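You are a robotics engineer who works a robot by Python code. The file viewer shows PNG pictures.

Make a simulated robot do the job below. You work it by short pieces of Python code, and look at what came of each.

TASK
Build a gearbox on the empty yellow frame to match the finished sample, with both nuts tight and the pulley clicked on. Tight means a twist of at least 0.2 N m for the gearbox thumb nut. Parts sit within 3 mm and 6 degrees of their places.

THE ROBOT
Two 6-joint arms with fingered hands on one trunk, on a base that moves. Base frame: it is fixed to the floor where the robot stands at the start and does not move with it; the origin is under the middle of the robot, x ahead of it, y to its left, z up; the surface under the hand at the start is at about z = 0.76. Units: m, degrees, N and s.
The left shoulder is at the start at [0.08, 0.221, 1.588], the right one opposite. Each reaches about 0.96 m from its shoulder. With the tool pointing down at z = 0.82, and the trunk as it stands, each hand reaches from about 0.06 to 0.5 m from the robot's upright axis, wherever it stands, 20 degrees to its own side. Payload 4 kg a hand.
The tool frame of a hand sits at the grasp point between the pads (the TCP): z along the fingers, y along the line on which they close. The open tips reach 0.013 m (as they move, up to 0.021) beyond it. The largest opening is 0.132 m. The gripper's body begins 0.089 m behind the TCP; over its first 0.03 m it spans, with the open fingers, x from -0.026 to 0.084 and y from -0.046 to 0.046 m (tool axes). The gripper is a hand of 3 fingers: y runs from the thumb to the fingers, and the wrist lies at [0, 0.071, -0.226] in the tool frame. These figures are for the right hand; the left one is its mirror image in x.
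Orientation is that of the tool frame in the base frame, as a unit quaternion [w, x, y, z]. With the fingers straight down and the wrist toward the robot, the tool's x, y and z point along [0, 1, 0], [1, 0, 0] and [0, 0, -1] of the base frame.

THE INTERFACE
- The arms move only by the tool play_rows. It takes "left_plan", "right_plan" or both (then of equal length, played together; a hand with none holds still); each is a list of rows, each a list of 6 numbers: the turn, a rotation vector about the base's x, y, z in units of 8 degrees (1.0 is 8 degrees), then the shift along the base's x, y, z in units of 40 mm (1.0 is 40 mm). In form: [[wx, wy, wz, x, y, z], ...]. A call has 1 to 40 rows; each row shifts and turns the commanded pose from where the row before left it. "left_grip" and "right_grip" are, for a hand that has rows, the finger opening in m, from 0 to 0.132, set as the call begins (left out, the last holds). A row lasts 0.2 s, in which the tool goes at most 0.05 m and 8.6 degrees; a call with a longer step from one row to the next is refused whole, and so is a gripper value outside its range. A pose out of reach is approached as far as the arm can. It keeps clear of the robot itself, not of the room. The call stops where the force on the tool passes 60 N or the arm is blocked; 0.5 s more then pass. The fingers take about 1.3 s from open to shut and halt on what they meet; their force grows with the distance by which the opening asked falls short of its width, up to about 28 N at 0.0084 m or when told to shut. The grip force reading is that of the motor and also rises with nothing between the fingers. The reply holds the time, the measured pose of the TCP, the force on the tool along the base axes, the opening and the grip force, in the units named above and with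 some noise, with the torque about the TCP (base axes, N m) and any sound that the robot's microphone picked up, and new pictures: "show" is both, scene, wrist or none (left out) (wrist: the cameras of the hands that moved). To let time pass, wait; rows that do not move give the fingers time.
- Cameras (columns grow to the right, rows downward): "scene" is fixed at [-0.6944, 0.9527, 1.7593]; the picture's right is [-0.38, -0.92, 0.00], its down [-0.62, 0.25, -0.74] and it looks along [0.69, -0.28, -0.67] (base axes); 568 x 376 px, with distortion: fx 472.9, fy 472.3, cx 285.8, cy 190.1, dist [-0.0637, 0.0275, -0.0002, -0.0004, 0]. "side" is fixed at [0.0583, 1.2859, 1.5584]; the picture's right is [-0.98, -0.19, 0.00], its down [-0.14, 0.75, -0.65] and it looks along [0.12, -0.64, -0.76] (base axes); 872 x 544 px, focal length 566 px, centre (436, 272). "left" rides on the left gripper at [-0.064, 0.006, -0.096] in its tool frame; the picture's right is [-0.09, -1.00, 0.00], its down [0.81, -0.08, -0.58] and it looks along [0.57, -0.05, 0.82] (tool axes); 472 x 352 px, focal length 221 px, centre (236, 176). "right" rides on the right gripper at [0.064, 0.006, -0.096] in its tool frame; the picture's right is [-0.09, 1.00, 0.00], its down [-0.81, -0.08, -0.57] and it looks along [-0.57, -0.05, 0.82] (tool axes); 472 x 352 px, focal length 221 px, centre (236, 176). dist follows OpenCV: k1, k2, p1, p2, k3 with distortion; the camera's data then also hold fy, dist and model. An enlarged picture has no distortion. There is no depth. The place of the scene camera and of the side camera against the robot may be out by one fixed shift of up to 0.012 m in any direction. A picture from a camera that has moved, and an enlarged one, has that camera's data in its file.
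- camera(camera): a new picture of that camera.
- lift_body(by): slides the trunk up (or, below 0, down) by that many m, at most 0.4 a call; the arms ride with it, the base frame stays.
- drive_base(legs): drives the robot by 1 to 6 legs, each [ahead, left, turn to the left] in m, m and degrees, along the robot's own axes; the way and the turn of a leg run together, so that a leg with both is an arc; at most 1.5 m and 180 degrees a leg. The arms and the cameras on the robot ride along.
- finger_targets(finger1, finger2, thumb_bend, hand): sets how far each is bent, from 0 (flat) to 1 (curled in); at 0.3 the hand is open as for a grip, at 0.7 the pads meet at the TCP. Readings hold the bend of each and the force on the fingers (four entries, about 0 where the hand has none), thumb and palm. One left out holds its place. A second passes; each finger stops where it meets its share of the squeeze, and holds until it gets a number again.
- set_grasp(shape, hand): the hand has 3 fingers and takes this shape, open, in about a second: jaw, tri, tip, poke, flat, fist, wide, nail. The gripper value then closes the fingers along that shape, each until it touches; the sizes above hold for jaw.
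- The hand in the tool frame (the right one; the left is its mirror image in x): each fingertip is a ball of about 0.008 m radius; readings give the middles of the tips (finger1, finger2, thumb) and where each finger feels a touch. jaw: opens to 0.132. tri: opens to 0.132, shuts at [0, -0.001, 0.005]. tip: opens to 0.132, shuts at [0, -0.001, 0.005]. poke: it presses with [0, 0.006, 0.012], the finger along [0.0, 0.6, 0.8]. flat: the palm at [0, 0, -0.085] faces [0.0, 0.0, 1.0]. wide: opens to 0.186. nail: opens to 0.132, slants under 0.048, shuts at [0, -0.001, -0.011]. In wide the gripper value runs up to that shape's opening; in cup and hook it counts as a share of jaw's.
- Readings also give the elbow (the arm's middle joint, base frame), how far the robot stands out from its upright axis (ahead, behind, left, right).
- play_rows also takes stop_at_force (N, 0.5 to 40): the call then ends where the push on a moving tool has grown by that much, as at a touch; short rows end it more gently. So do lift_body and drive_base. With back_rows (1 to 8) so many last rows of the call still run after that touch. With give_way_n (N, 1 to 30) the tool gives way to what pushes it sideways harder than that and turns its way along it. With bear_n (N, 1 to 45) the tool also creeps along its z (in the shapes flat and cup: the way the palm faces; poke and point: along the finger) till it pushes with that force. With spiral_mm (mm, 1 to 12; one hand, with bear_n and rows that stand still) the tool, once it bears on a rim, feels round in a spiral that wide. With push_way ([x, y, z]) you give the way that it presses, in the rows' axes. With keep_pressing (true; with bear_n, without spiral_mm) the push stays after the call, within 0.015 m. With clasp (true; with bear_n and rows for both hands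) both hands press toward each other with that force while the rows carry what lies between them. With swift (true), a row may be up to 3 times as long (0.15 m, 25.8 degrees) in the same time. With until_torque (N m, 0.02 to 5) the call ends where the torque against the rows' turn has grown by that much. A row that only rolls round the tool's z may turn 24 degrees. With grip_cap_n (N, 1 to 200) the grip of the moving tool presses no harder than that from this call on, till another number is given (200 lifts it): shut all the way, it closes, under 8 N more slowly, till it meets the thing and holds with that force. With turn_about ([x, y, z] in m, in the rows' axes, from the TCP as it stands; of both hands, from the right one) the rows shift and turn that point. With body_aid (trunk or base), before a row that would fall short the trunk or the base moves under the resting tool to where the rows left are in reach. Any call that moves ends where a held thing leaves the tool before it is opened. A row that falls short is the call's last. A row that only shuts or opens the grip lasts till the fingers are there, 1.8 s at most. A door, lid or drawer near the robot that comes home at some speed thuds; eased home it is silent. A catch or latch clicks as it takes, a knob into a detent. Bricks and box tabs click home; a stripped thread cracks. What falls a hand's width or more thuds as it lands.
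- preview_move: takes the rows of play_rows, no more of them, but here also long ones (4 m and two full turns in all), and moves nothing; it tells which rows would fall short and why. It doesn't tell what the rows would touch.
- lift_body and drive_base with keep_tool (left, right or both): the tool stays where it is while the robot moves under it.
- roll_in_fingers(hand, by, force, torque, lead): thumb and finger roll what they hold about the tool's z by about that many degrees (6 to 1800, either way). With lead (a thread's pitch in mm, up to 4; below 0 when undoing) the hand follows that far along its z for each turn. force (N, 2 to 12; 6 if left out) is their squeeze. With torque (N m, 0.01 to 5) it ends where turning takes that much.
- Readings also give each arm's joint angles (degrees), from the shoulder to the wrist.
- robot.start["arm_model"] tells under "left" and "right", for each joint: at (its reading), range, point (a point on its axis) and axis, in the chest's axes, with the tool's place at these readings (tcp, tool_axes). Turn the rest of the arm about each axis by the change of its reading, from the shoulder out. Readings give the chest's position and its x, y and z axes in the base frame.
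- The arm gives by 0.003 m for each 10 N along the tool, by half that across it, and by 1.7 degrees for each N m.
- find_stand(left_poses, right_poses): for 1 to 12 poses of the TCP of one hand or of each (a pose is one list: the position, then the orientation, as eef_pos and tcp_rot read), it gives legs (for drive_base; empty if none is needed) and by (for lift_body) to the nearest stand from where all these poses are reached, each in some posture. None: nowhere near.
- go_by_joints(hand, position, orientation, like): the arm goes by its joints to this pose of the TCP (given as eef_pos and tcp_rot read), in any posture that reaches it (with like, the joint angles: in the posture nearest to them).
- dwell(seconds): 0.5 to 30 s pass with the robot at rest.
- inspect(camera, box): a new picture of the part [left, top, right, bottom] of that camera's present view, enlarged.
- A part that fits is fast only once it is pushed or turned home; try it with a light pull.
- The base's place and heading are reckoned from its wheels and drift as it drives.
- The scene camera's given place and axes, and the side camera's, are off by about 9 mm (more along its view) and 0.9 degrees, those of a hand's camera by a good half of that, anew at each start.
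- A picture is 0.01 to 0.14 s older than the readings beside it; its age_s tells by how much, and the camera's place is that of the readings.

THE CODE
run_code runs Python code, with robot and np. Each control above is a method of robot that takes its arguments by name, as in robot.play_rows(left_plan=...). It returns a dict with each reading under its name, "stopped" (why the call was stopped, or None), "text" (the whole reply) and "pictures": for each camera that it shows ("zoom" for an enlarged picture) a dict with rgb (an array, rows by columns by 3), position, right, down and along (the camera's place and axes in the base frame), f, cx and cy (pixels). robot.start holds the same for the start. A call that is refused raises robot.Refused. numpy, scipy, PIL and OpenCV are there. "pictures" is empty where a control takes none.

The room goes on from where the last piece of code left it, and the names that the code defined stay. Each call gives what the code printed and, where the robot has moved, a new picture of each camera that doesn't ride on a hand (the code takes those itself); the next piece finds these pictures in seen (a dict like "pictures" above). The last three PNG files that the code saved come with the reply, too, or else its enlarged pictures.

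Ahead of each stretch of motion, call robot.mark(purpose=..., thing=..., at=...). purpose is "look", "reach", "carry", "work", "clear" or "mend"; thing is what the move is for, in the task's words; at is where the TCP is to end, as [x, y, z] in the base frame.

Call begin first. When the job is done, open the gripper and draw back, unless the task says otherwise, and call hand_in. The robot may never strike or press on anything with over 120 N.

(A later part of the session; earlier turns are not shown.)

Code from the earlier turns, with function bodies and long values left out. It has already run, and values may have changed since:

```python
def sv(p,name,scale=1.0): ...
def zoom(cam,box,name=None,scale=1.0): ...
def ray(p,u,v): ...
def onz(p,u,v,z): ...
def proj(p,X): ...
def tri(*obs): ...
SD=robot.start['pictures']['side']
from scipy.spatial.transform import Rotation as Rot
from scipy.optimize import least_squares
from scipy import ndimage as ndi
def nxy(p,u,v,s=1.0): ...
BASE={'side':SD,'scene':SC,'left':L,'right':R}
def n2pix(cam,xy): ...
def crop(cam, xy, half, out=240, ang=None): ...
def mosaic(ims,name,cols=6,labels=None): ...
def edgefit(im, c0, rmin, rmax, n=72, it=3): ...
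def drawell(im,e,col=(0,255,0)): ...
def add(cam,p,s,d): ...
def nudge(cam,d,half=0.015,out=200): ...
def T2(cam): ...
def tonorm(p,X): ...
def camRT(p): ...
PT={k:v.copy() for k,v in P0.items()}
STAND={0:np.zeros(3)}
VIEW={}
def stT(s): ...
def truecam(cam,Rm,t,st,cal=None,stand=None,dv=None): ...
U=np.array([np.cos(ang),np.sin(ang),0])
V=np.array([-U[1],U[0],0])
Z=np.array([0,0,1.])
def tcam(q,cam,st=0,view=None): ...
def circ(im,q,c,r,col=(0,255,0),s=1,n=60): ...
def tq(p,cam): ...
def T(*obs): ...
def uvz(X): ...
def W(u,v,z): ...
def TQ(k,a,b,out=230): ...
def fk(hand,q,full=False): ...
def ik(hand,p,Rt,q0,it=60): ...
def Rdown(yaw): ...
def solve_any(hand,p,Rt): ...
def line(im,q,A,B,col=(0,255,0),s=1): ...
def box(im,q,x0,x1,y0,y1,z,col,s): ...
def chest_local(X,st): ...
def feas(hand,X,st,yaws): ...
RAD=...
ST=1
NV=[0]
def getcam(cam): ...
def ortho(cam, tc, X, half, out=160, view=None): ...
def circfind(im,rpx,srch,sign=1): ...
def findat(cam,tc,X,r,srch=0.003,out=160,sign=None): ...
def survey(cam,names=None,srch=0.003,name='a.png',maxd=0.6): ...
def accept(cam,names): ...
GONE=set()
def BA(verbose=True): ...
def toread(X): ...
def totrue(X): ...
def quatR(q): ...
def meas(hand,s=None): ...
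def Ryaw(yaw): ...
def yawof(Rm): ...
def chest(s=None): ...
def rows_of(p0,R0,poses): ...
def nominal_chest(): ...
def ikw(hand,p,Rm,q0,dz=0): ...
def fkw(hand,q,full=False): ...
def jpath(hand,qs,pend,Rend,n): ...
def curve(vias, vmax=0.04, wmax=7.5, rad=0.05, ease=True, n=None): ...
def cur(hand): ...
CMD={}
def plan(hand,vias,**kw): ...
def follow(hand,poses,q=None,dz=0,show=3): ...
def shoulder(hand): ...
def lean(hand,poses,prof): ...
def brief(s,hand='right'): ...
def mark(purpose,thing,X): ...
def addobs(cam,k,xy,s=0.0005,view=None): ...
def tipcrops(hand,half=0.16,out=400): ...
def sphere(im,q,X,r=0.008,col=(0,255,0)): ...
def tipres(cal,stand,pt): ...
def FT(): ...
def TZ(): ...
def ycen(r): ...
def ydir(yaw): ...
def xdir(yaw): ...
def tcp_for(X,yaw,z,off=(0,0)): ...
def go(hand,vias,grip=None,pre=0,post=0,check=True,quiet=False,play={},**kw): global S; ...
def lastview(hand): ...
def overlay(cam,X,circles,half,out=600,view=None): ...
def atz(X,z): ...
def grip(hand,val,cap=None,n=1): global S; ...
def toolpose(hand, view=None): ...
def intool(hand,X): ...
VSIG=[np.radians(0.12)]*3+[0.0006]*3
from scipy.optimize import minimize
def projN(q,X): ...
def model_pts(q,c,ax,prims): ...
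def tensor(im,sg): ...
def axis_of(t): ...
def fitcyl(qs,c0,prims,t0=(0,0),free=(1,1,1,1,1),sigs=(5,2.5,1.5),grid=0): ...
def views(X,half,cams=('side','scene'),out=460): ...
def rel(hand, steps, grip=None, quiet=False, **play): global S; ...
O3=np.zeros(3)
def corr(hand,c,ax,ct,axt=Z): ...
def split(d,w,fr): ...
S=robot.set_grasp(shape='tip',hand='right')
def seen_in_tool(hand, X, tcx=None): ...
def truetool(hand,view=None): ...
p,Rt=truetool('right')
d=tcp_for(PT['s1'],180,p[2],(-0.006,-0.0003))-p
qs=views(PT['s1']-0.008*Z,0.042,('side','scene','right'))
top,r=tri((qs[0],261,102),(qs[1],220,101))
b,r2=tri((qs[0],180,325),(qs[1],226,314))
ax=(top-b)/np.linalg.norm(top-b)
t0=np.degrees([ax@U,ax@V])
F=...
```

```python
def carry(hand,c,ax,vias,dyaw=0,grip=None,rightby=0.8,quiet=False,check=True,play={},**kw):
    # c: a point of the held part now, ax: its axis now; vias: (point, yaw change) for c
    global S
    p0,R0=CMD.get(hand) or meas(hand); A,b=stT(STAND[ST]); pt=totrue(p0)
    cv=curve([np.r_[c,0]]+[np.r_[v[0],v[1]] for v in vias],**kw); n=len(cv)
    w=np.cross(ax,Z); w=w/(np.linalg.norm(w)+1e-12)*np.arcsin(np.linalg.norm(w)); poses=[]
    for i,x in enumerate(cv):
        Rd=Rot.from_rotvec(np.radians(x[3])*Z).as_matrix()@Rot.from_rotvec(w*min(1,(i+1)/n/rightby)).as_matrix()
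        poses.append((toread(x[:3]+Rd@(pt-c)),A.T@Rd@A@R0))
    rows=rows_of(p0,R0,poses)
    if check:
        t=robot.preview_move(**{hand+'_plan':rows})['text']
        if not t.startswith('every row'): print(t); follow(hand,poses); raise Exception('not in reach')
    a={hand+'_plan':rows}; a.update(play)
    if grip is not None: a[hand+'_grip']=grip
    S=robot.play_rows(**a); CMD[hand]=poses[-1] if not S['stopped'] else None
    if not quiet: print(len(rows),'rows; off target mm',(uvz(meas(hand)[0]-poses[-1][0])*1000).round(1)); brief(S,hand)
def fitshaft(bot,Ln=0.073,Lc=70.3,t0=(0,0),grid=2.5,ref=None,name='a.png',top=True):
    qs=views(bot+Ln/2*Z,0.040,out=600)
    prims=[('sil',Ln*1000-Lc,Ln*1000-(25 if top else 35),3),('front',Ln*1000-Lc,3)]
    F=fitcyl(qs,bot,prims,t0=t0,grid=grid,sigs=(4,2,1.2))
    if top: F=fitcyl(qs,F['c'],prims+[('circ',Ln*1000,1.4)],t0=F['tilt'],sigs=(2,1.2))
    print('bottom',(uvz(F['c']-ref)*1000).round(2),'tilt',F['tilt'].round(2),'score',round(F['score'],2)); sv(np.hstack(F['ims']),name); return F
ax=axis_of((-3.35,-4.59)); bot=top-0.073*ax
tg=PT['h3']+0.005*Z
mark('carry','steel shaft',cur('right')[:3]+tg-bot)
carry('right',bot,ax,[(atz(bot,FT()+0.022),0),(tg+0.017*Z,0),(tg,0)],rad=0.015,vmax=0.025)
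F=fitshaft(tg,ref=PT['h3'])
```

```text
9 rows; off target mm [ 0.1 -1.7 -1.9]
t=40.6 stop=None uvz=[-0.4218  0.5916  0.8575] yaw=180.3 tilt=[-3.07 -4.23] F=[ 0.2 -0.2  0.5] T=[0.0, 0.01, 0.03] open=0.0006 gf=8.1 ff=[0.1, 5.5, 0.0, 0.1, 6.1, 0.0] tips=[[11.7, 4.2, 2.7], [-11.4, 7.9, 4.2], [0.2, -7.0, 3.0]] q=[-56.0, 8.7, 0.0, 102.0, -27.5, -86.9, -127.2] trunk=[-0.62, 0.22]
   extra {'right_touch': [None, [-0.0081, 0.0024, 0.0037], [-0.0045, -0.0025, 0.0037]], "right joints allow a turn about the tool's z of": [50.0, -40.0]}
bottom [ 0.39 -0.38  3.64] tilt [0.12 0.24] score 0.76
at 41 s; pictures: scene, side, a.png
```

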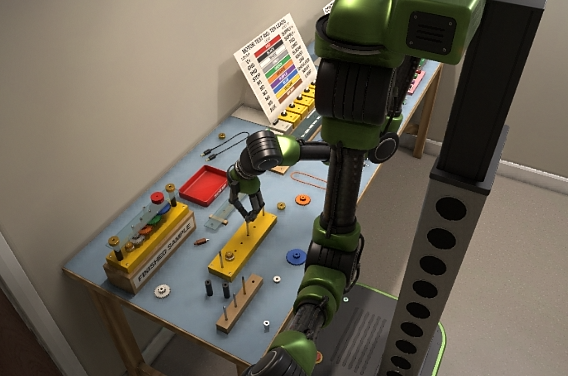

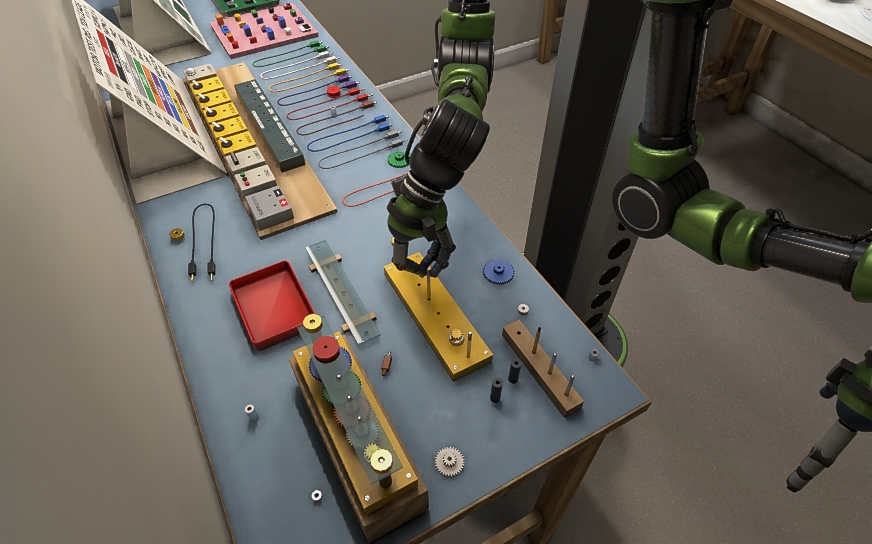

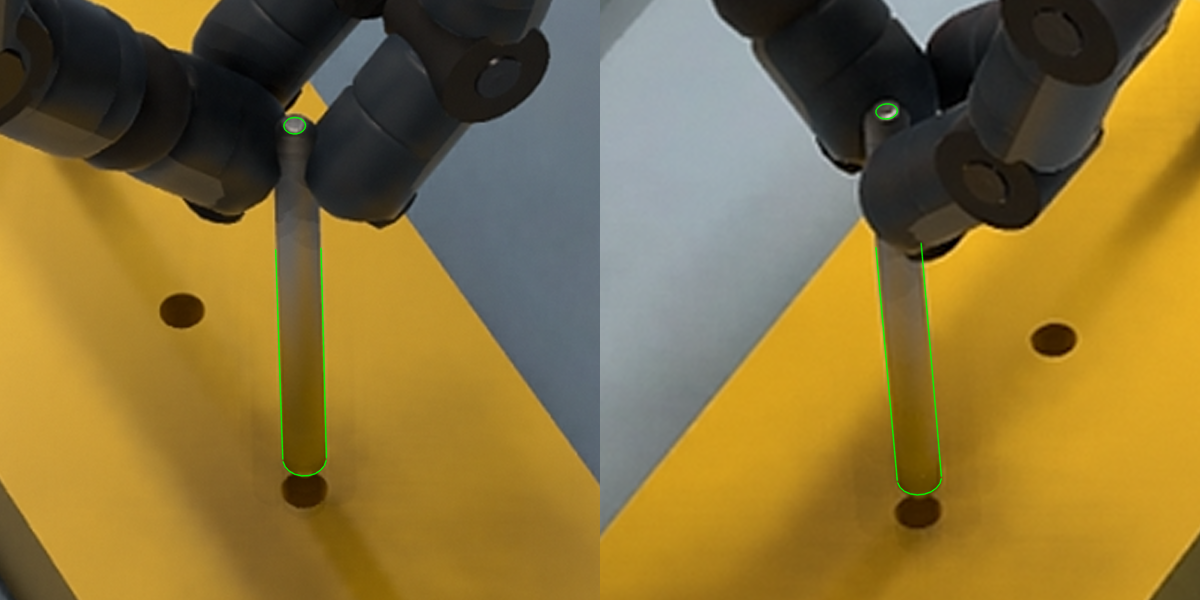

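```python
def insert(hand,lat,depth,step=0.004,force=3,w=O3,first=0.002,**kw):
    n=max(1,int(np.ceil((depth-first)/step))); lat=np.array([lat[0],lat[1],0])
    return rel(hand,[(lat-first*Z,w)]+[(-(depth-first)/n*Z,O3)]*n,stop_at_force=force,**kw)
def topof(X,r=1.4,name='a.png',ref=None,half=0.02,prims=None,grid=1.5):
    qs=views(X-0.005*Z,half,out=400); F=fitcyl(qs,X,prims or [('circ',0,r)],free=(1,1,1,0,0),sigs=(2.5,1.5),grid=grid)
    print('top',(uvz(F['c']-ref)*1000).round(2),round(F['score'],2)); sv(np.hstack(F['ims']),name); return F
mark('carry','steel shaft',cur('right')[:3]-0.018*Z)
insert('right',(PT['h3']-F['c'])*0.8,0.0180)
F=topof(PT['h3']+0.0587*Z,ref=PT['h3'],half=0.05)
```

```text
t=42.2 stop=None uvz=[-0.4224  0.5906  0.8408] yaw=180.3 tilt=[-3.33 -4.48] F=[ 0.2  0.7 -0.6] T=[-0.01, 0.04, 0.01] open=0.0 gf=8.0 ff=[0.0, 0.0, 0.0, 0.0, 0.0, 0.0] tips=[[11.7, 4.0, 3.7], [-11.3, 4.2, 4.2], [-0.4, -3.9, 1.6]] q=[-55.9, 8.2, 0.0, 99.6, -27.3, -84.3, -125.8] trunk=[-0.62, 0.22]
   extra {"right joints allow a turn about the tool's z of": [50.0, -40.0]}
top [-0.99 -1.53 59.02] 0.2
at 42 s; pictures: scene, side, a.png
```

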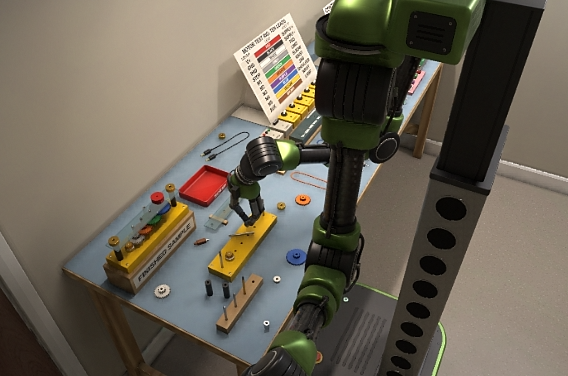

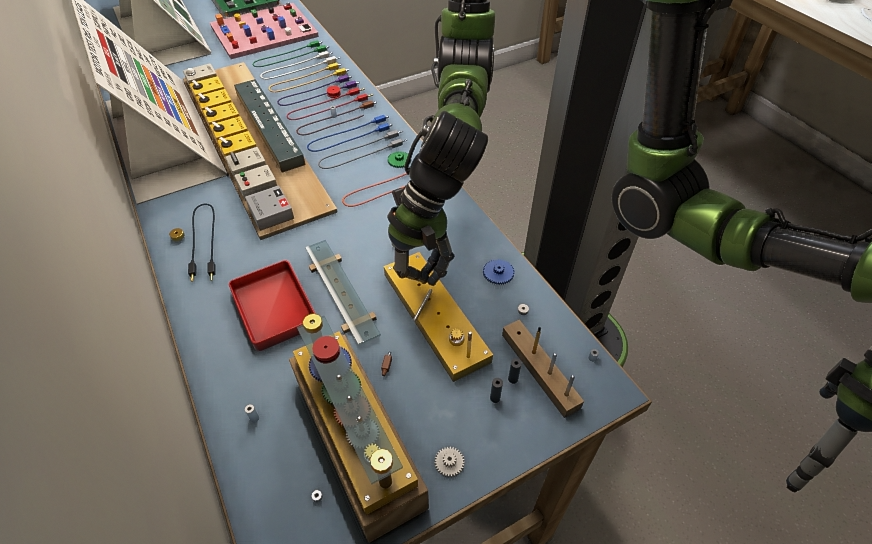

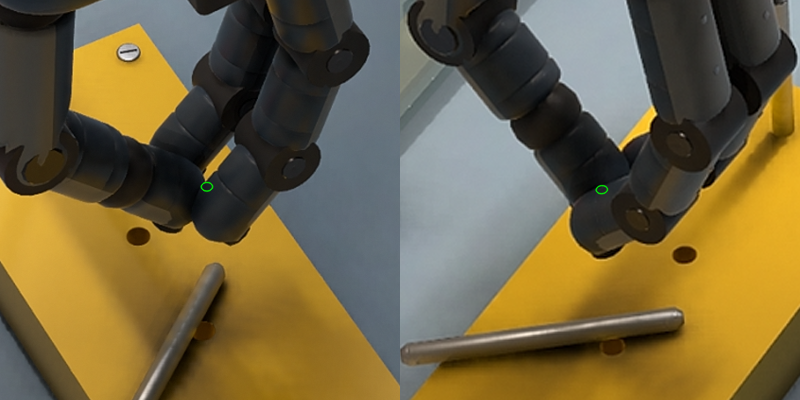

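```python
print(S['text'])
getcam('right');NV[0]+=1
qs=views(PT['h3']+0.01*V,0.07,('side','scene','right'),out=460); sv(np.hstack([q['rgb'] for q in qs]),'b.png')
```

```text
clock: 42.2
left_eef_pos: [-0.3555, 0.8977, 0.8718]
left_tcp_rot: [0.004, 0.964, -0.266, 0.001]
left_force: [-0.2, -0.7, 1.2]
left_ft_torque: [-0.01, -0.01, -0.01]
left_opening: 0.1321
left_grip_force: 0.1
left_shape: jaw
left_bend: [0.3, 0.3, 0.3]
left_finger forces: [0.0, 0.0, 0.0, 0.0, 0.0, 0.0]
left_fingertips: [[-0.0115, 0.0746, 0.0051], [0.0122, 0.0741, 0.0043], [0.0002, -0.0753, 0.0032]]
left_joint angles: [99.4, 5.4, 0.0, 108.0, 40.0, -101.8, 112.8]
left_elbow: [-0.142, 0.6195, 1.0005]
right_eef_pos: [0.1854, 0.7034, 0.8408]
right_tcp_rot: [0.023, 0.904, -0.425, -0.043]
right_force: [0.6, 0.3, -0.6]
right_ft_torque: [-0.01, 0.04, 0.01]
right_opening: 0.0
right_grip_force: 8.0
right_shape: tip
right_bend: [0.72, 0.72, 0.72]
right_finger forces: [0.0, 0.0, 0.0, 0.0, 0.0, 0.0]
right_fingertips: [[0.0117, 0.004, 0.0037], [-0.0113, 0.0042, 0.0042], [-0.0004, -0.0039, 0.0016]]
right_joint angles: [-55.9, 8.2, 0.0, 99.6, -27.3, -84.3, -125.8]
right_elbow: [0.1878, 0.322, 1.0046]
right joints allow a turn about the tool's z of: [50.0, -40.0]
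trunk travel left (down, up): [-0.62, 0.22]
robot x, y, heading: [-0.0076, 0.3546, 39.7]
stands out: [0.431, 0.29, 0.727, 0.318]
chest position: [-0.0065, 0.3528, 1.3682]
chest axes: [[0.7694, 0.6388, -0.0008], [-0.6388, 0.7694, -0.0016], [-0.0004, 0.0018, 1.0]]
at 42 s; pictures: b.png
```

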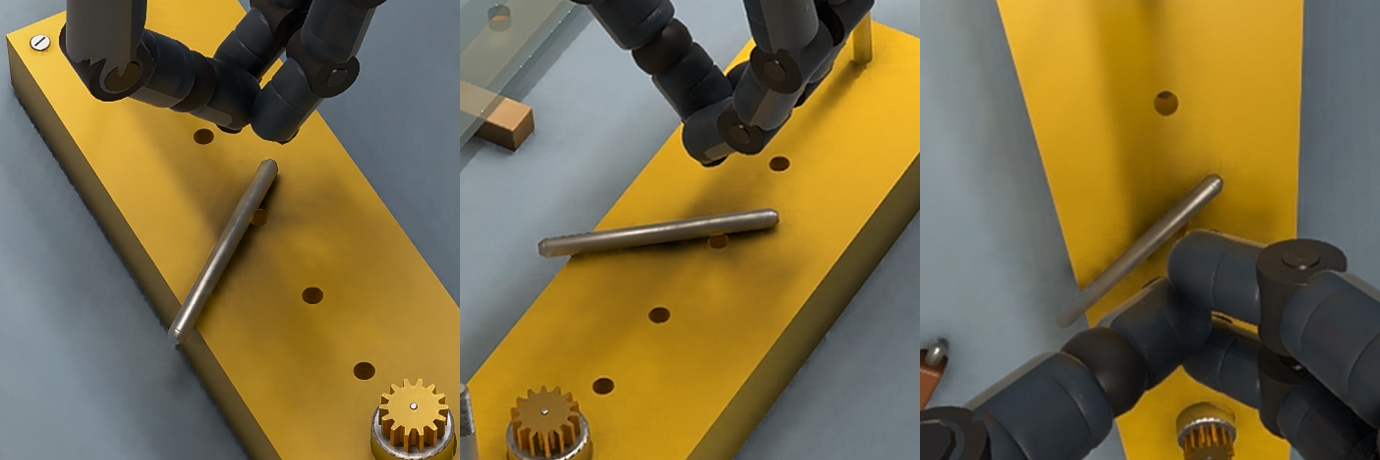

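```python
e1,r=tri((qs[0],273,163),(qs[1],777-460,216)); e2,r2=tri((qs[0],175,337),(qs[1],541-460,248)); print(uvz(e1-PT['h3']),r,uvz(e2-PT['h3']),r2,np.linalg.norm(e1-e2))
ims=[]
for e in(e1,e2):
    e=atz(e,FT()+0.003); vv=views(e,0.010,('side','scene','right'),out=400); ims+=[q['rgb'] for q in vv]
mosaic(ims,'a.png',3)
tc=tcam(SD,'side'); ce=atz((e1+e2)/2,FT()+0.003); sv(ortho('side',tc,ce,0.045,900),'b.png')
```

```text
[ 0.0141 -0.0125  0.0038] [0.0002, 0.0002] [-0.0299  0.044   0.0037] [0.0001, 0.0001] 0.07162198123992622
at 42 s; pictures: a.png, b.png
```

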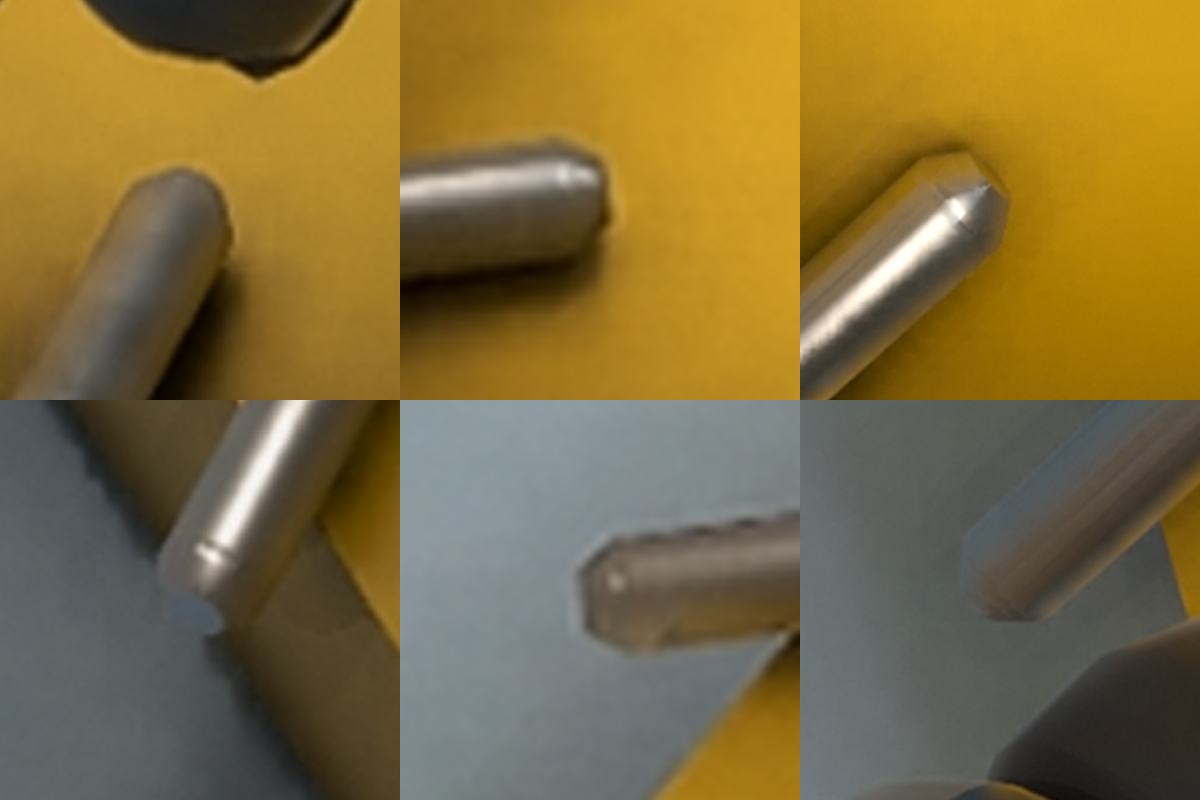

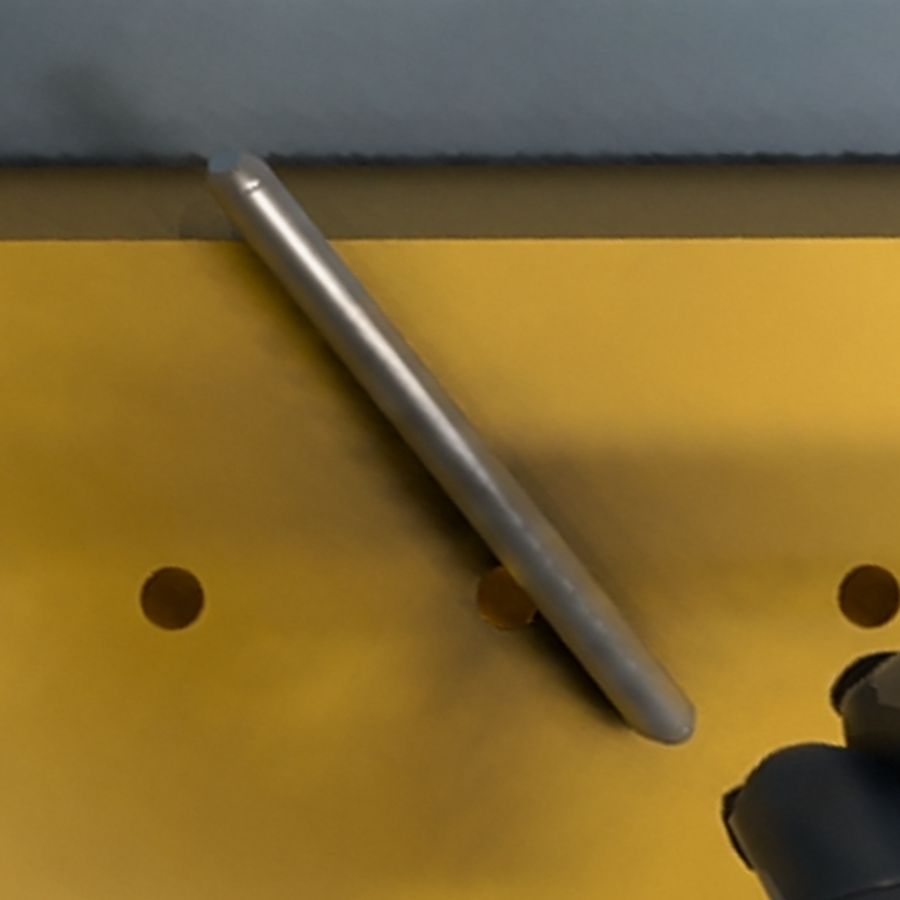

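```python
GONE|={'hm','h3'}
def pnp(hand,names,srch=0.003,minscore=0.45,show=None):
    # true tool pose from known holes in the hand picture
    tc=getcam(hand); NV[0]+=1; ob=[]; ims=[]; lab=[]
    for k in names:
        f=findat(hand,tc,PT[k],RAD[k],srch)
        if f and f['score']>minscore: ob.append((k,tonorm(tc,f['X']))); ims.append(f['im']); lab.append(k)
    Rm,t=camRT(tc); Xs=np.array([PT[k] for k,_ in ob]).reshape(-1,3); xy=np.array([o[1] for o in ob]).reshape(-1,2); dep=np.linalg.norm(Xs-t,axis=1)
    def res(x):
        R2=Rot.from_rotvec(x[:3]).as_matrix()@Rm; d=(Xs-t-x[3:])@R2
        return np.r_[((d[:,:2]/d[:,2:]-xy)*dep[:,None]/0.00012).ravel(),x/np.array(VSIG)]
    s=least_squares(res,np.zeros(6),loss='soft_l1',x_scale=0.001); A,b=stT(STAND[ST])
    VIEW[lastview(hand)]=np.r_[A.T@s.x[:3],A.T@s.x[3:]]
    if show and ims: mosaic(ims,show,8,lab)
    p,Rt=truetool(hand); return p,Rt,[k for k,_ in ob],float(np.sqrt((s.fun[:-6]**2).mean())) if ob else 0
def rep(hand,names,**kw):
    p,Rt,ks,rms=pnp(hand,names,**kw); print('true',(uvz(p)*1000).round(2),'tilt',np.degrees([Rt[:,2]@U,Rt[:,2]@V]).round(2),'yaw',round(yawof(stT(STAND[ST])[0].T@Rt)%360,2),'| read',(uvz(totrue(meas(hand)[0]))*1000).round(1),'| cmd',(uvz(totrue(CMD[hand][0]))*1000).round(1) if CMD.get(hand) else None,ks,round(rms,1)); return p,Rt
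NM=['h4','h2','h1','blue','collar','pil1','pil2','white','sp2','fs3','fs4']
rep('right',NM,show='a.png')
S=robot.dwell(seconds=1.0); rep('right',NM)
rel('right',[(O3,O3)],quiet=True); rep('right',NM)
rel('right',[(O3,O3)],quiet=True,stop_at_force=3); rep('right',NM)
```

```text
true [-422.37  591.84  840.85] tilt [-3.22 -4.46] yaw 180.21 | read [-422.4  590.6  840.8] | cmd [-422.1  593.6  841.4] ['h4', 'blue', 'collar', 'pil1', 'white'] 0.4
true [-422.79  591.8   840.87] tilt [-3.15 -4.46] yaw 180.21 | read [-422.6  590.6  840.9] | cmd [-422.1  593.6  841.4] ['h4', 'blue', 'collar', 'pil1', 'white'] 0.5
true [-422.78  591.8   840.87] tilt [-3.15 -4.46] yaw 180.21 | read [-422.6  590.6  840.9] | cmd [-422.1  593.6  841.4] ['h4', 'blue', 'collar', 'pil1', 'white'] 0.4
true [-422.76  591.78  840.84] tilt [-3.15 -4.46] yaw 180.21 | read [-422.6  590.6  840.9] | cmd [-422.1  593.6  841.4] ['h4', 'blue', 'collar', 'pil1', 'white'] 0.4
at 44 s; pictures: scene, side, a.png
```

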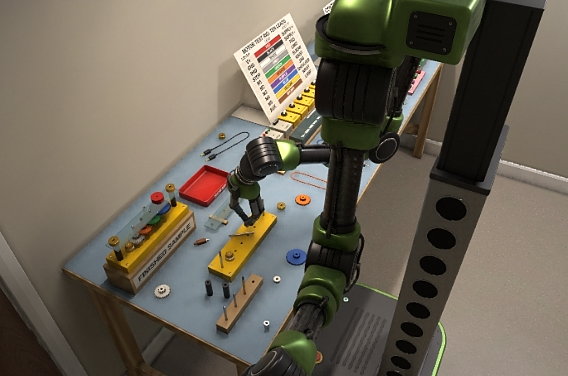

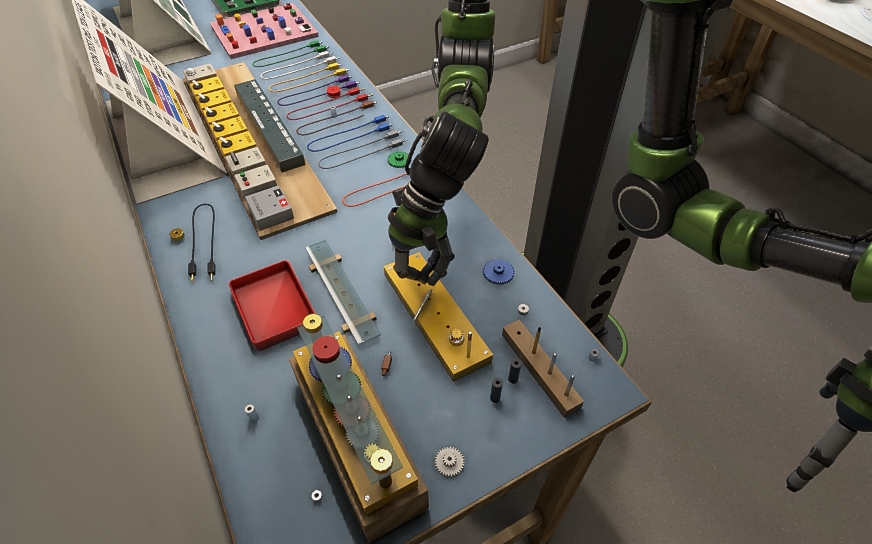

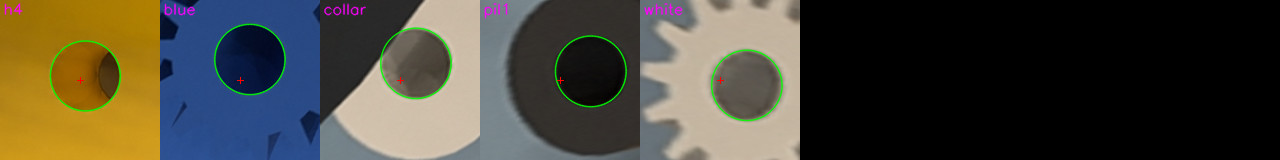

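```python
ROD_C=atz((e1+e2)/2,FT()+0.003); ROD_D=(e2-e1)*[1,1,0]; ROD_D/=np.linalg.norm(ROD_D); print(uvz(ROD_C),uvz(ROD_D),np.degrees(np.arctan2(-ROD_D@U,ROD_D@V)))
def Rhor(hand,az,pitch=0):
    # fingers point along heading az (table), camera on top
    a=ydir(az)*np.cos(np.radians(pitch))-Z*np.sin(np.radians(pitch)); up=Z-a*(a@Z); up/=np.linalg.norm(up); x=up if hand=='right' else -up
    A,_=stT(STAND[ST]); return A.T@np.array([x,np.cross(a,x),a]).T
def anysol(hand,p,Rm,dz=0):
    c,A=nominal_chest(); pl=A.T@(p-c-dz*Z); Rl=A.T@Rm; out=[]
    w=pl+Rl@[0,0.071,-0.226]; az=np.degrees(np.arctan2(w[1]-(0.22 if hand=='left' else -0.22),w[0]-0.075))*(1 if hand=='left' else -1)
    for q5 in(-130,-45,45,130):
      for q6 in(-70,70):
        for q7 in(-110,0,110):
            q,e=ik(hand,pl,Rl,[np.clip(az,-100,100),10,0,70,q5,q6,q7],30)
            if e==0 and not any(np.abs(q-b).max()<3 for b in out): out.append(q)
    return [b.round().astype(int).tolist() for b in out]
X=toread(PT['h3']+0.05*Z)
for hand,azs in(('right',(10,38,60)),('left',(-20,10,38))):
    for az in azs: print(hand,'horizontal',az,anysol(hand,X,Rhor(hand,az)))
X=toread(ROD_C)
for hand,yaw in(('right',128),('right',308),('left',128)): print(hand,'pick',yaw,anysol(hand,X,Ryaw(yaw)))
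```

```text
[-0.4362  0.6073  0.7899] [-0.6145  0.7889 -0.    ] 37.915915264976505
right horizontal 10 [[-72, -10, 0, 79, -130, -30, -136], [-72, -10, 0, 79, 50, 30, 44]]
right horizontal 38 [[-49, -15, 0, 84, -57, 36, 142], [-49, -15, 0, 84, 123, -36, -38]]
right horizontal 60 [[-31, -9, 0, 79, 98, -70, -22], [-31, -9, 0, 79, -82, 70, 158]]
left horizontal -20 [[36, -30, 0, 93, -93, 95, 153], [36, -30, 0, 93, 87, -95, -27]]
left horizontal 10 [[-29, -38, 0, 96, -2, 32, 91]]
left horizontal 38 [[-63, -26, 0, 91, -103, -64, -152], [-64, -26, 0, 91, 77, 64, 28]]
right pick 128 [[-59, 21, 0, 72, -39, -106, -76], [-59, 21, 0, 72, 141, 106, 104]]
right pick 308 [[-43, 16, 0, 80, 40, -91, 98], [-43, 16, 0, 80, -140, 91, -82]]
left pick 128 [[0, -17, 0, 116, 32, -74, 126], [0, -17, 0, 116, -148, 74, -54]]
at 44 s; pictures: none, as the robot has not moved
```

```python
p,Rt,_,_=pnp('right',NM); CMD['right']=(toread(p),stT(STAND[ST])[0].T@Rt)
# refine the lying shaft from the side and scene cameras
qs=views(ROD_C,0.045,out=600)
def rodcost(x,Ts):
    c=ROD_C+x[0]/1000*np.cross(Z,ROD_D); ax=Rot.from_rotvec(np.radians(x[1])*Z).apply(ROD_D); tot=0
    for q,(A,sat) in zip(qs,Ts):
        P=np.vstack(model_pts(q,c,ax,[('sil',-32,32,3)])); g=np.sqrt(ndi.map_coordinates(A[...,0]+A[...,2],[P[:,1]-.5,P[:,0]-.5],order=1)); tot-=(g/(g+sat)).mean()
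    return tot
Ts=[tensor(q['rgb'],1.5) for q in qs]; r=minimize(rodcost,[0,0],args=(Ts,),method='Nelder-Mead',options=dict(initial_simplex=[[0,0],[.3,0],[0,.5]])); print(r.x)
ROD_C=ROD_C+r.x[0]/1000*np.cross(Z,ROD_D); ROD_D=Rot.from_rotvec(np.radians(r.x[1])*Z).apply(ROD_D)
YR=np.degrees(np.arctan2(-ROD_D@U,ROD_D@V))+90; G=ROD_C-0.0165*ROD_D
P=tcp_for(G,YR,FT()+0.022,(0,-0.001))
mark('mend','steel shaft',P)
S=robot.set_grasp(shape='nail',hand='right'); brief(S)
go('right',[(atz(P,FT()+0.04),YR),(P,YR)],rad=0.01,vmax=0.01,grip=0.017,post=1)
rep('right',NM)
qs=views(G+0.01*Z,0.04,('side','scene','right')); sv(np.hstack([q['rgb'] for q in qs]),'b.png')
```

```text
[-0.187   0.3576]
t=44.7 stop=None uvz=[-0.4226  0.5906  0.8409] yaw=180.3 tilt=[-3.18 -4.53] F=[0.2 0.6 0.2] T=[0.0, 0.0, 0.0] open=0.1313 gf=0.0 ff=[0.0, 0.0, 0.0, 0.0, 0.0, 0.0] tips=[[11.8, 65.4, 9.1], [-12.2, 67.2, 7.4], [0.8, -69.5, 7.0]] q=[-55.9, 8.3, 0.0, 99.5, -27.3, -84.4, -125.8] trunk=[-0.62, 0.22]
11 rows; off target mm [ 0.4  2.  -0.4]
t=47.2 stop=None uvz=[-0.4262  0.5958  0.8085] yaw=128.3 tilt=[0.   0.11] F=[ 0.6 -0.7  0.1] T=[-0.04, -0.03, 0.03] open=0.0177 gf=0.1 ff=[0.0, 0.0, 0.0, 0.0, 0.1, 0.0] tips=[[11.8, 15.5, -10.6], [-11.4, 16.7, -11.4], [-0.2, -17.7, -11.7]] q=[-59.3, 18.0, 0.0, 80.2, -39.5, -109.8, -78.7] trunk=[-0.62, 0.22]
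   extra {"right joints allow a turn about the tool's z of": [10.0, -90.0]}
true [-426.08  596.41  807.71] tilt [-0.  0.] yaw 128.34 | read [-426.2  595.8  808.5] | cmd [-426.6  593.8  808.9] ['h4'] 0.1
at 47 s; pictures: scene, side, b.png
```

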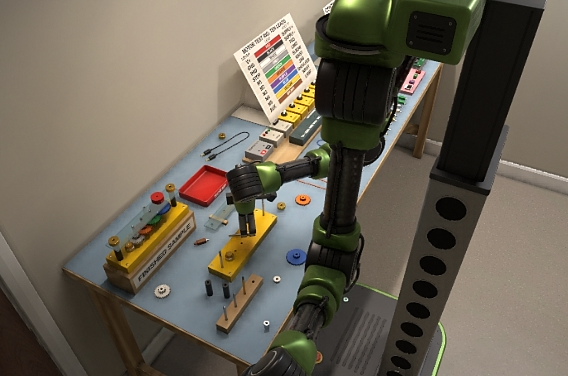

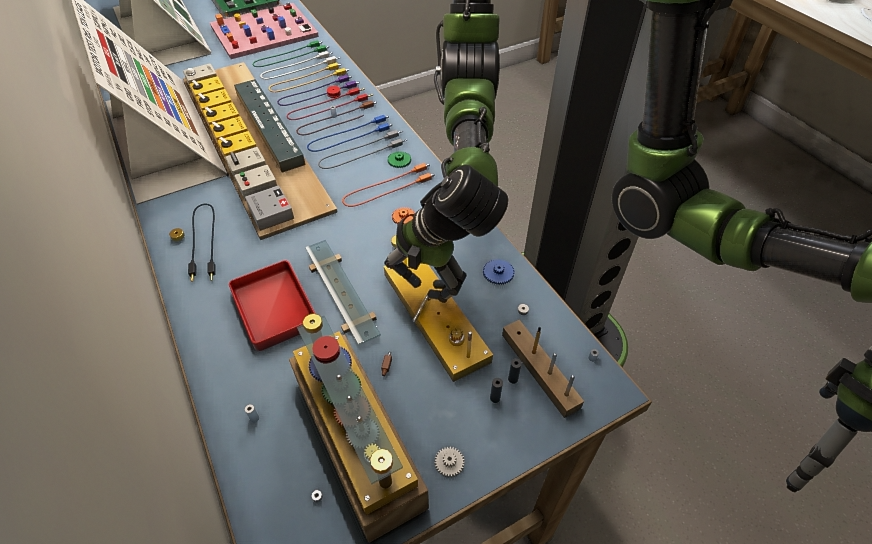

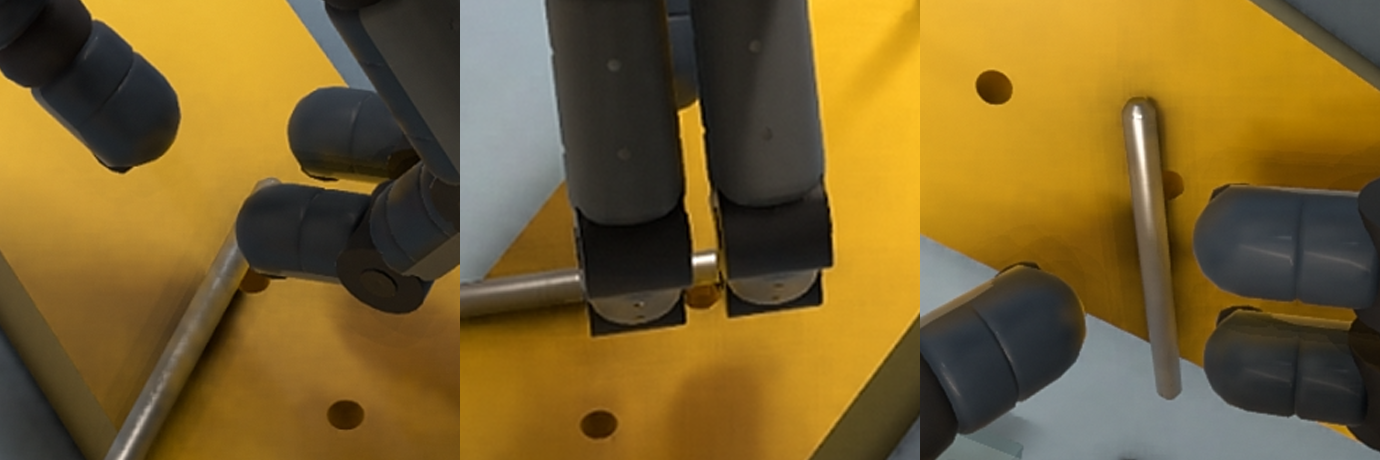

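```python
p,Rt=truetool('right'); dy=((P-p)@ydir(YR))*ydir(YR); print(uvz(dy)*1000)
mark('mend','steel shaft',atz(P,FT()))
rel('right',[(0.6*dy-0.008*Z,O3),(0.4*dy-0.006*Z,O3),(-0.003*Z,O3)],quiet=True)
rel('right',[(O3,O3)]*6,bear_n=3)
rep('right',NM)
qs=views(G+0.004*Z,0.03,('side','scene','right')); sv(np.hstack([q['rgb'] for q in qs]),'b.png')
```

```text
[-1.6074 -1.2683 -0.    ]
t=49.9 stop=None uvz=[-0.4281  0.593   0.7851] yaw=128.3 tilt=[0.   0.11] F=[ 0.6 -0.7  0.2] T=[0.03, 0.01, -0.01] open=0.0163 gf=0.1 ff=[0.0, 0.0, 0.0, 0.1, 0.0, 0.0] tips=[[11.9, 15.5, -9.6], [-12.3, 15.6, -10.9], [-0.2, -17.7, -11.7]] q=[-59.6, 18.1, 0.0, 76.2, -38.7, -106.9, -76.0] trunk=[-0.62, 0.22]
   extra {'left_mean force': [0.01, -0.2, -0.07], 'right_mean force': [0.07, -0.06, -0.21], "right joints allow a turn about the tool's z of": [10.0, -90.0]}
true [-427.47  594.3   785.95] tilt [-0.03 -0.  ] yaw 128.35 | read [-428.1  593.   785.1] | cmd None ['h4'] 0.1
at 50 s; pictures: scene, side, b.png
```

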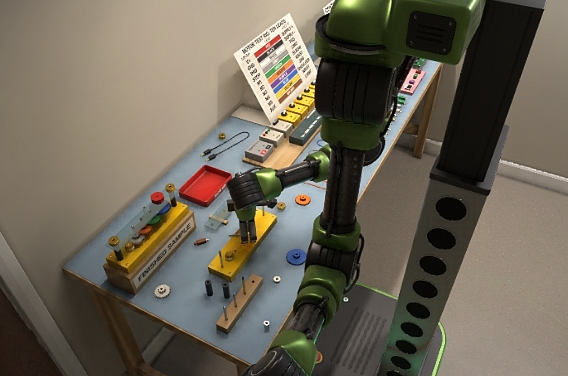

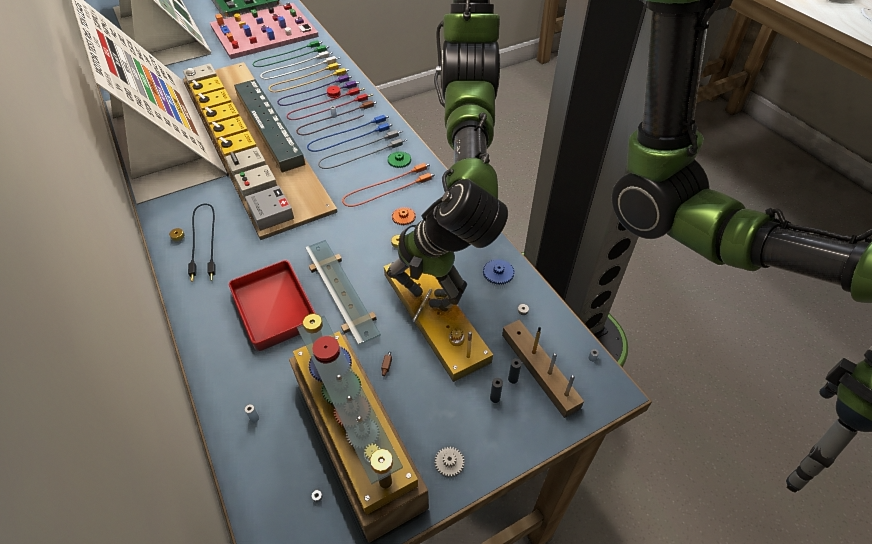

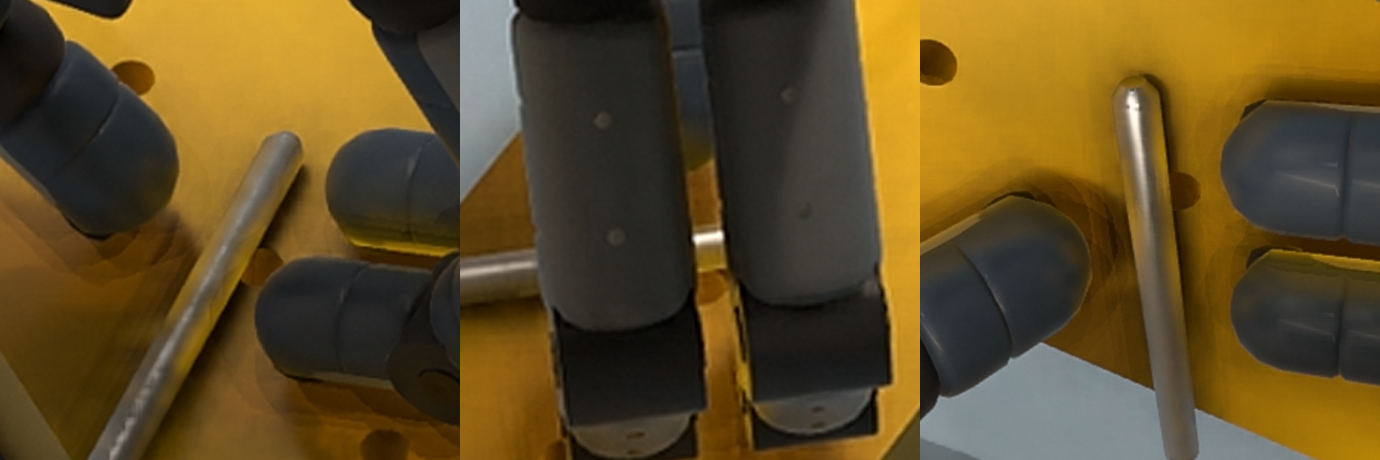

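```python
rel('right',[(O3,O3)]*5,bear_n=3)
if S['right_mean force'][2]>1.5:
    rel('right',[(O3,O3)]*6,grip=0.0,grip_cap_n=5,bear_n=3)
rep('right',NM)
qs=views(G+0.004*Z,0.03,('side','scene','right')); sv(np.hstack([q['rgb'] for q in qs]),'b.png')
```

```text
t=51.1 stop=None uvz=[-0.4267  0.5955  0.7828] yaw=128.3 tilt=[-0.11  0.12] F=[1.6 0.6 3.8] T=[0.0, -0.04, -0.03] open=0.0163 gf=0.0 ff=[0.0, 0.0, 0.1, 0.1, 3.3, 0.0] tips=[[11.9, 15.5, -9.6], [-12.3, 15.6, -10.9], [-0.2, -17.0, -12.0]] q=[-59.6, 18.2, 0.0, 75.7, -38.7, -106.5, -75.7] trunk=[-0.62, 0.22]
   extra {'left_mean force': [-0.15, -0.42, 0.17], 'right_mean force': [0.49, -0.06, 1.46], 'right_touch': [None, None, [0.0004, -0.0162, -0.0024]], "right joints allow a turn about the tool's z of": [10.0, -90.0]}
true [-427.3   594.64  783.57] tilt [0.03 0.12] yaw 128.34 | read [-426.7  595.5  782.8] | cmd None ['h4'] 0.2
at 51 s; pictures: scene, side, b.png
```

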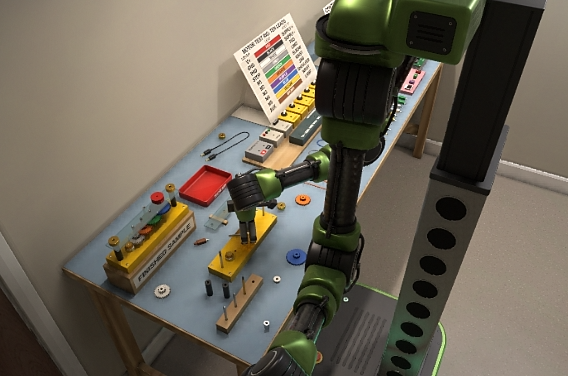

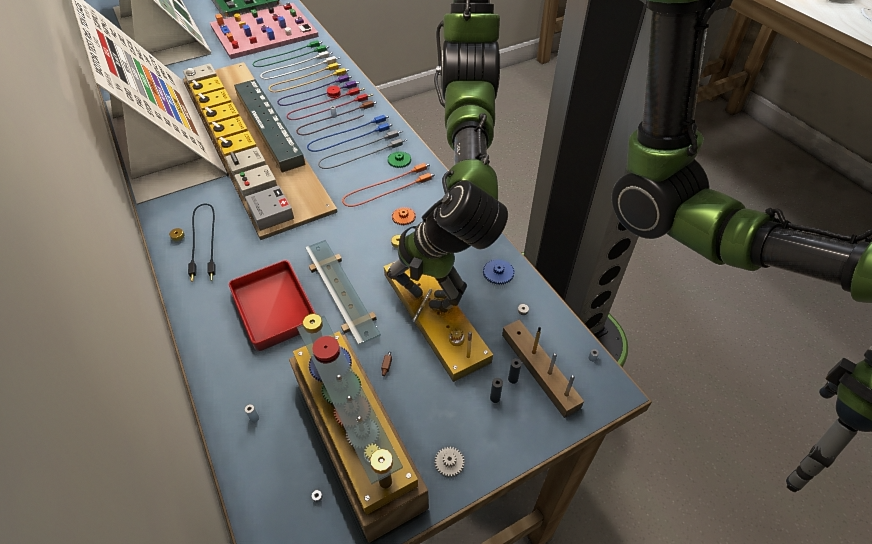

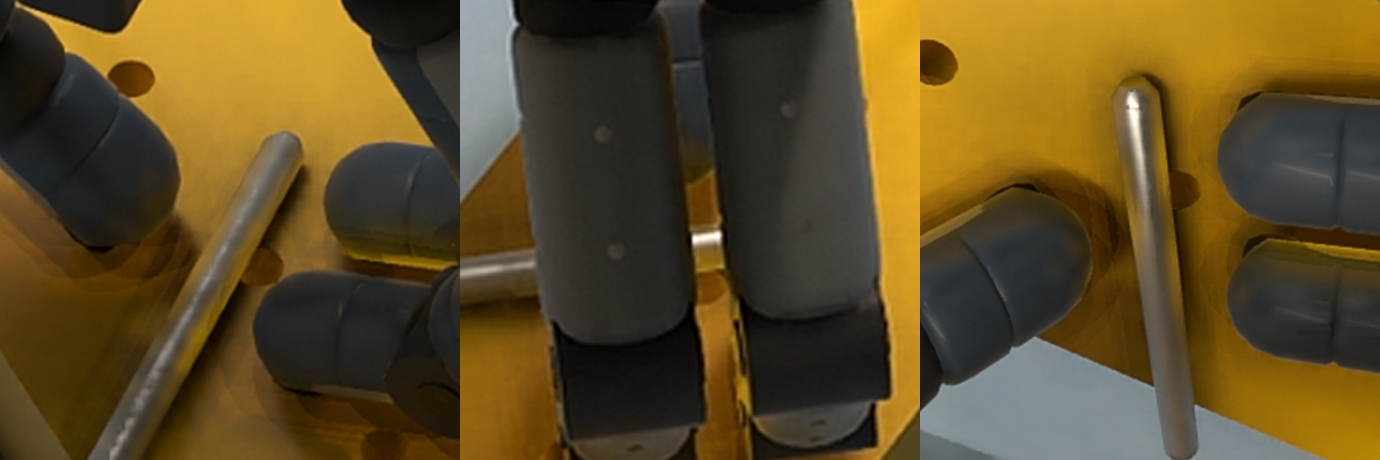

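```python
rel('right',[(O3,O3)]*7,grip=0.0,grip_cap_n=5,bear_n=3)
rep('right',NM)
qs=views(G+0.004*Z,0.04,('side','scene','right')); sv(np.hstack([q['rgb'] for q in qs]),'b.png')
```

```text
t=53.5 stop=None uvz=[-0.429   0.5936  0.7822] yaw=128.4 tilt=[0.   0.11] F=[-1.2 -0.3  3. ] T=[-0.01, -0.01, 0.02] open=0.0 gf=5.2 ff=[2.9, 2.6, 0.0, 0.1, 5.1, 0.1] tips=[[11.4, 7.2, -11.2], [-11.4, 8.2, -11.5], [0.0, -7.4, -13.2]] q=[-59.6, 18.1, 0.0, 75.8, -38.6, -106.5, -75.7] trunk=[-0.62, 0.22]
   extra {'left_mean force': [-0.09, -0.18, -0.1], 'right_mean force': [-0.45, 0.35, 2.97], 'right_touch': [[0.0089, 0.0014, -0.0051], [-0.0126, 0.0014, -0.0056], [0.0004, -0.0026, -0.007]], "right joints allow a turn about the tool's z of": [10.0, -90.0]}
true [-427.8   594.51  782.99] tilt [ 0.03 -0.03] yaw 128.25 | read [-429.   593.6  782.2] | cmd None ['h4'] 0.1
at 54 s; pictures: scene, side, b.png
```

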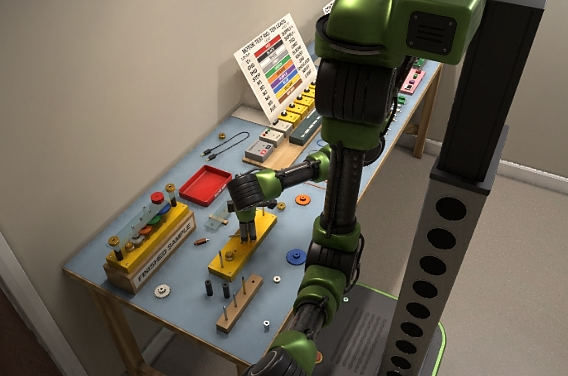

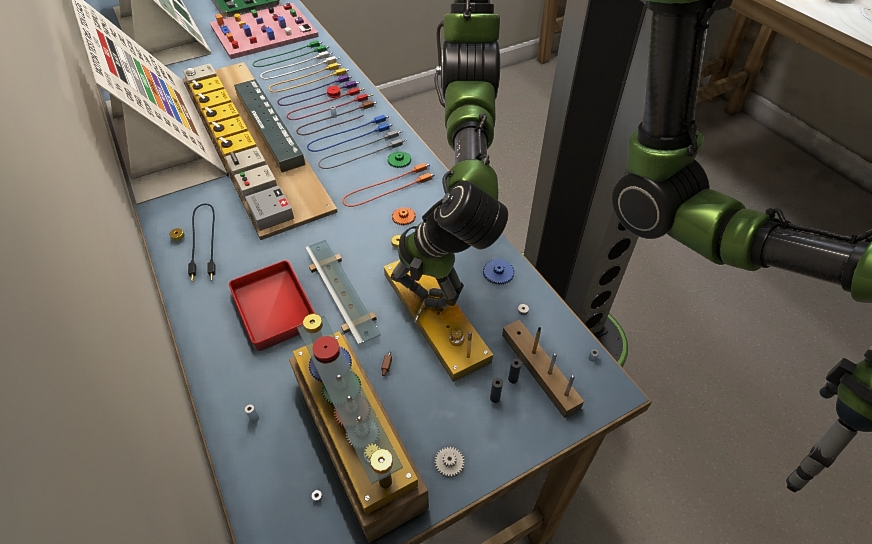

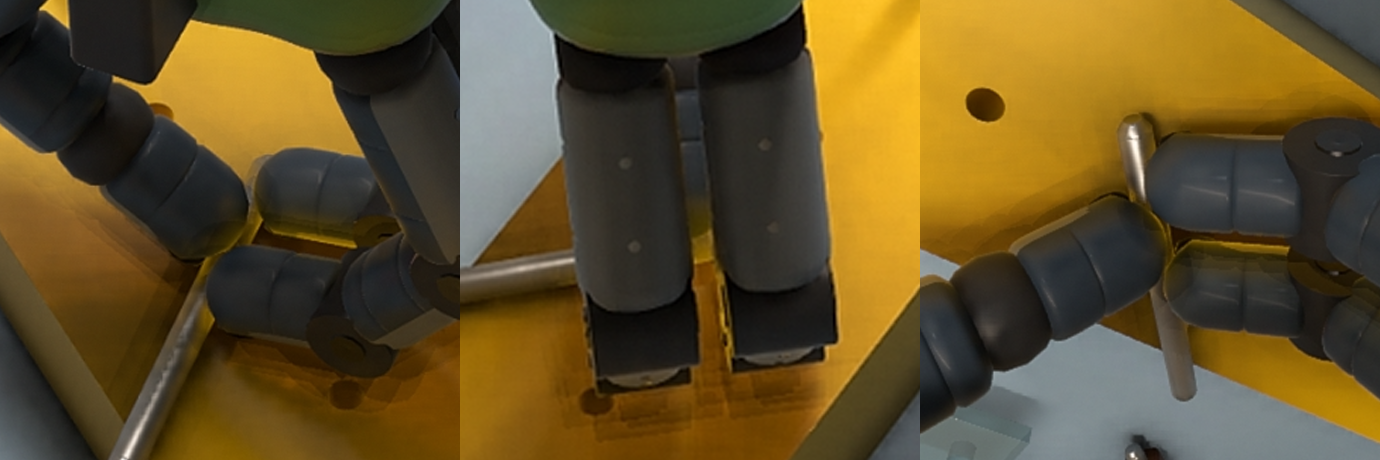

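```python
CMD['right']=(toread(truetool('right')[0]),stT(STAND[ST])[0].T@truetool('right')[1])
mark('mend','steel shaft',cur('right')[:3]+0.01*Z)
rel('right',[(0.004*Z,O3),(0.006*Z,O3),(O3,O3)])
rep('right',NM)
qs=views(ROD_C+0.004*Z,0.045,('side','scene','right')); sv(np.hstack([q['rgb'] for q in qs]),'b.png')
```

```text
t=54.3 stop=None uvz=[-0.4273  0.5937  0.7921] yaw=128.4 tilt=[0.   0.11] F=[-0.2 -0.2 -0.1] T=[-0.01, -0.02, 0.0] open=0.0 gf=5.4 ff=[2.1, 1.2, 0.1, 0.1, 3.3, 0.1] tips=[[11.4, 7.2, -11.2], [-11.8, 6.5, -11.2], [0.0, -7.4, -13.2]] q=[-59.6, 18.0, 0.0, 77.4, -38.9, -107.7, -76.7] trunk=[-0.621, 0.219]
   extra {'right_touch': [[0.0068, 0.0013, -0.0037], [-0.0129, 0.0007, -0.0038], [-0.0009, -0.0043, -0.0041]], "right joints allow a turn about the tool's z of": [10.0, -90.0]}
true [-427.11  594.13  791.86] tilt [-0.06  0.01] yaw 128.38 | read [-427.3  593.7  792.1] | cmd [-427.8  594.5  793. ] ['h4'] 0.1
at 54 s; pictures: scene, side, b.png
```

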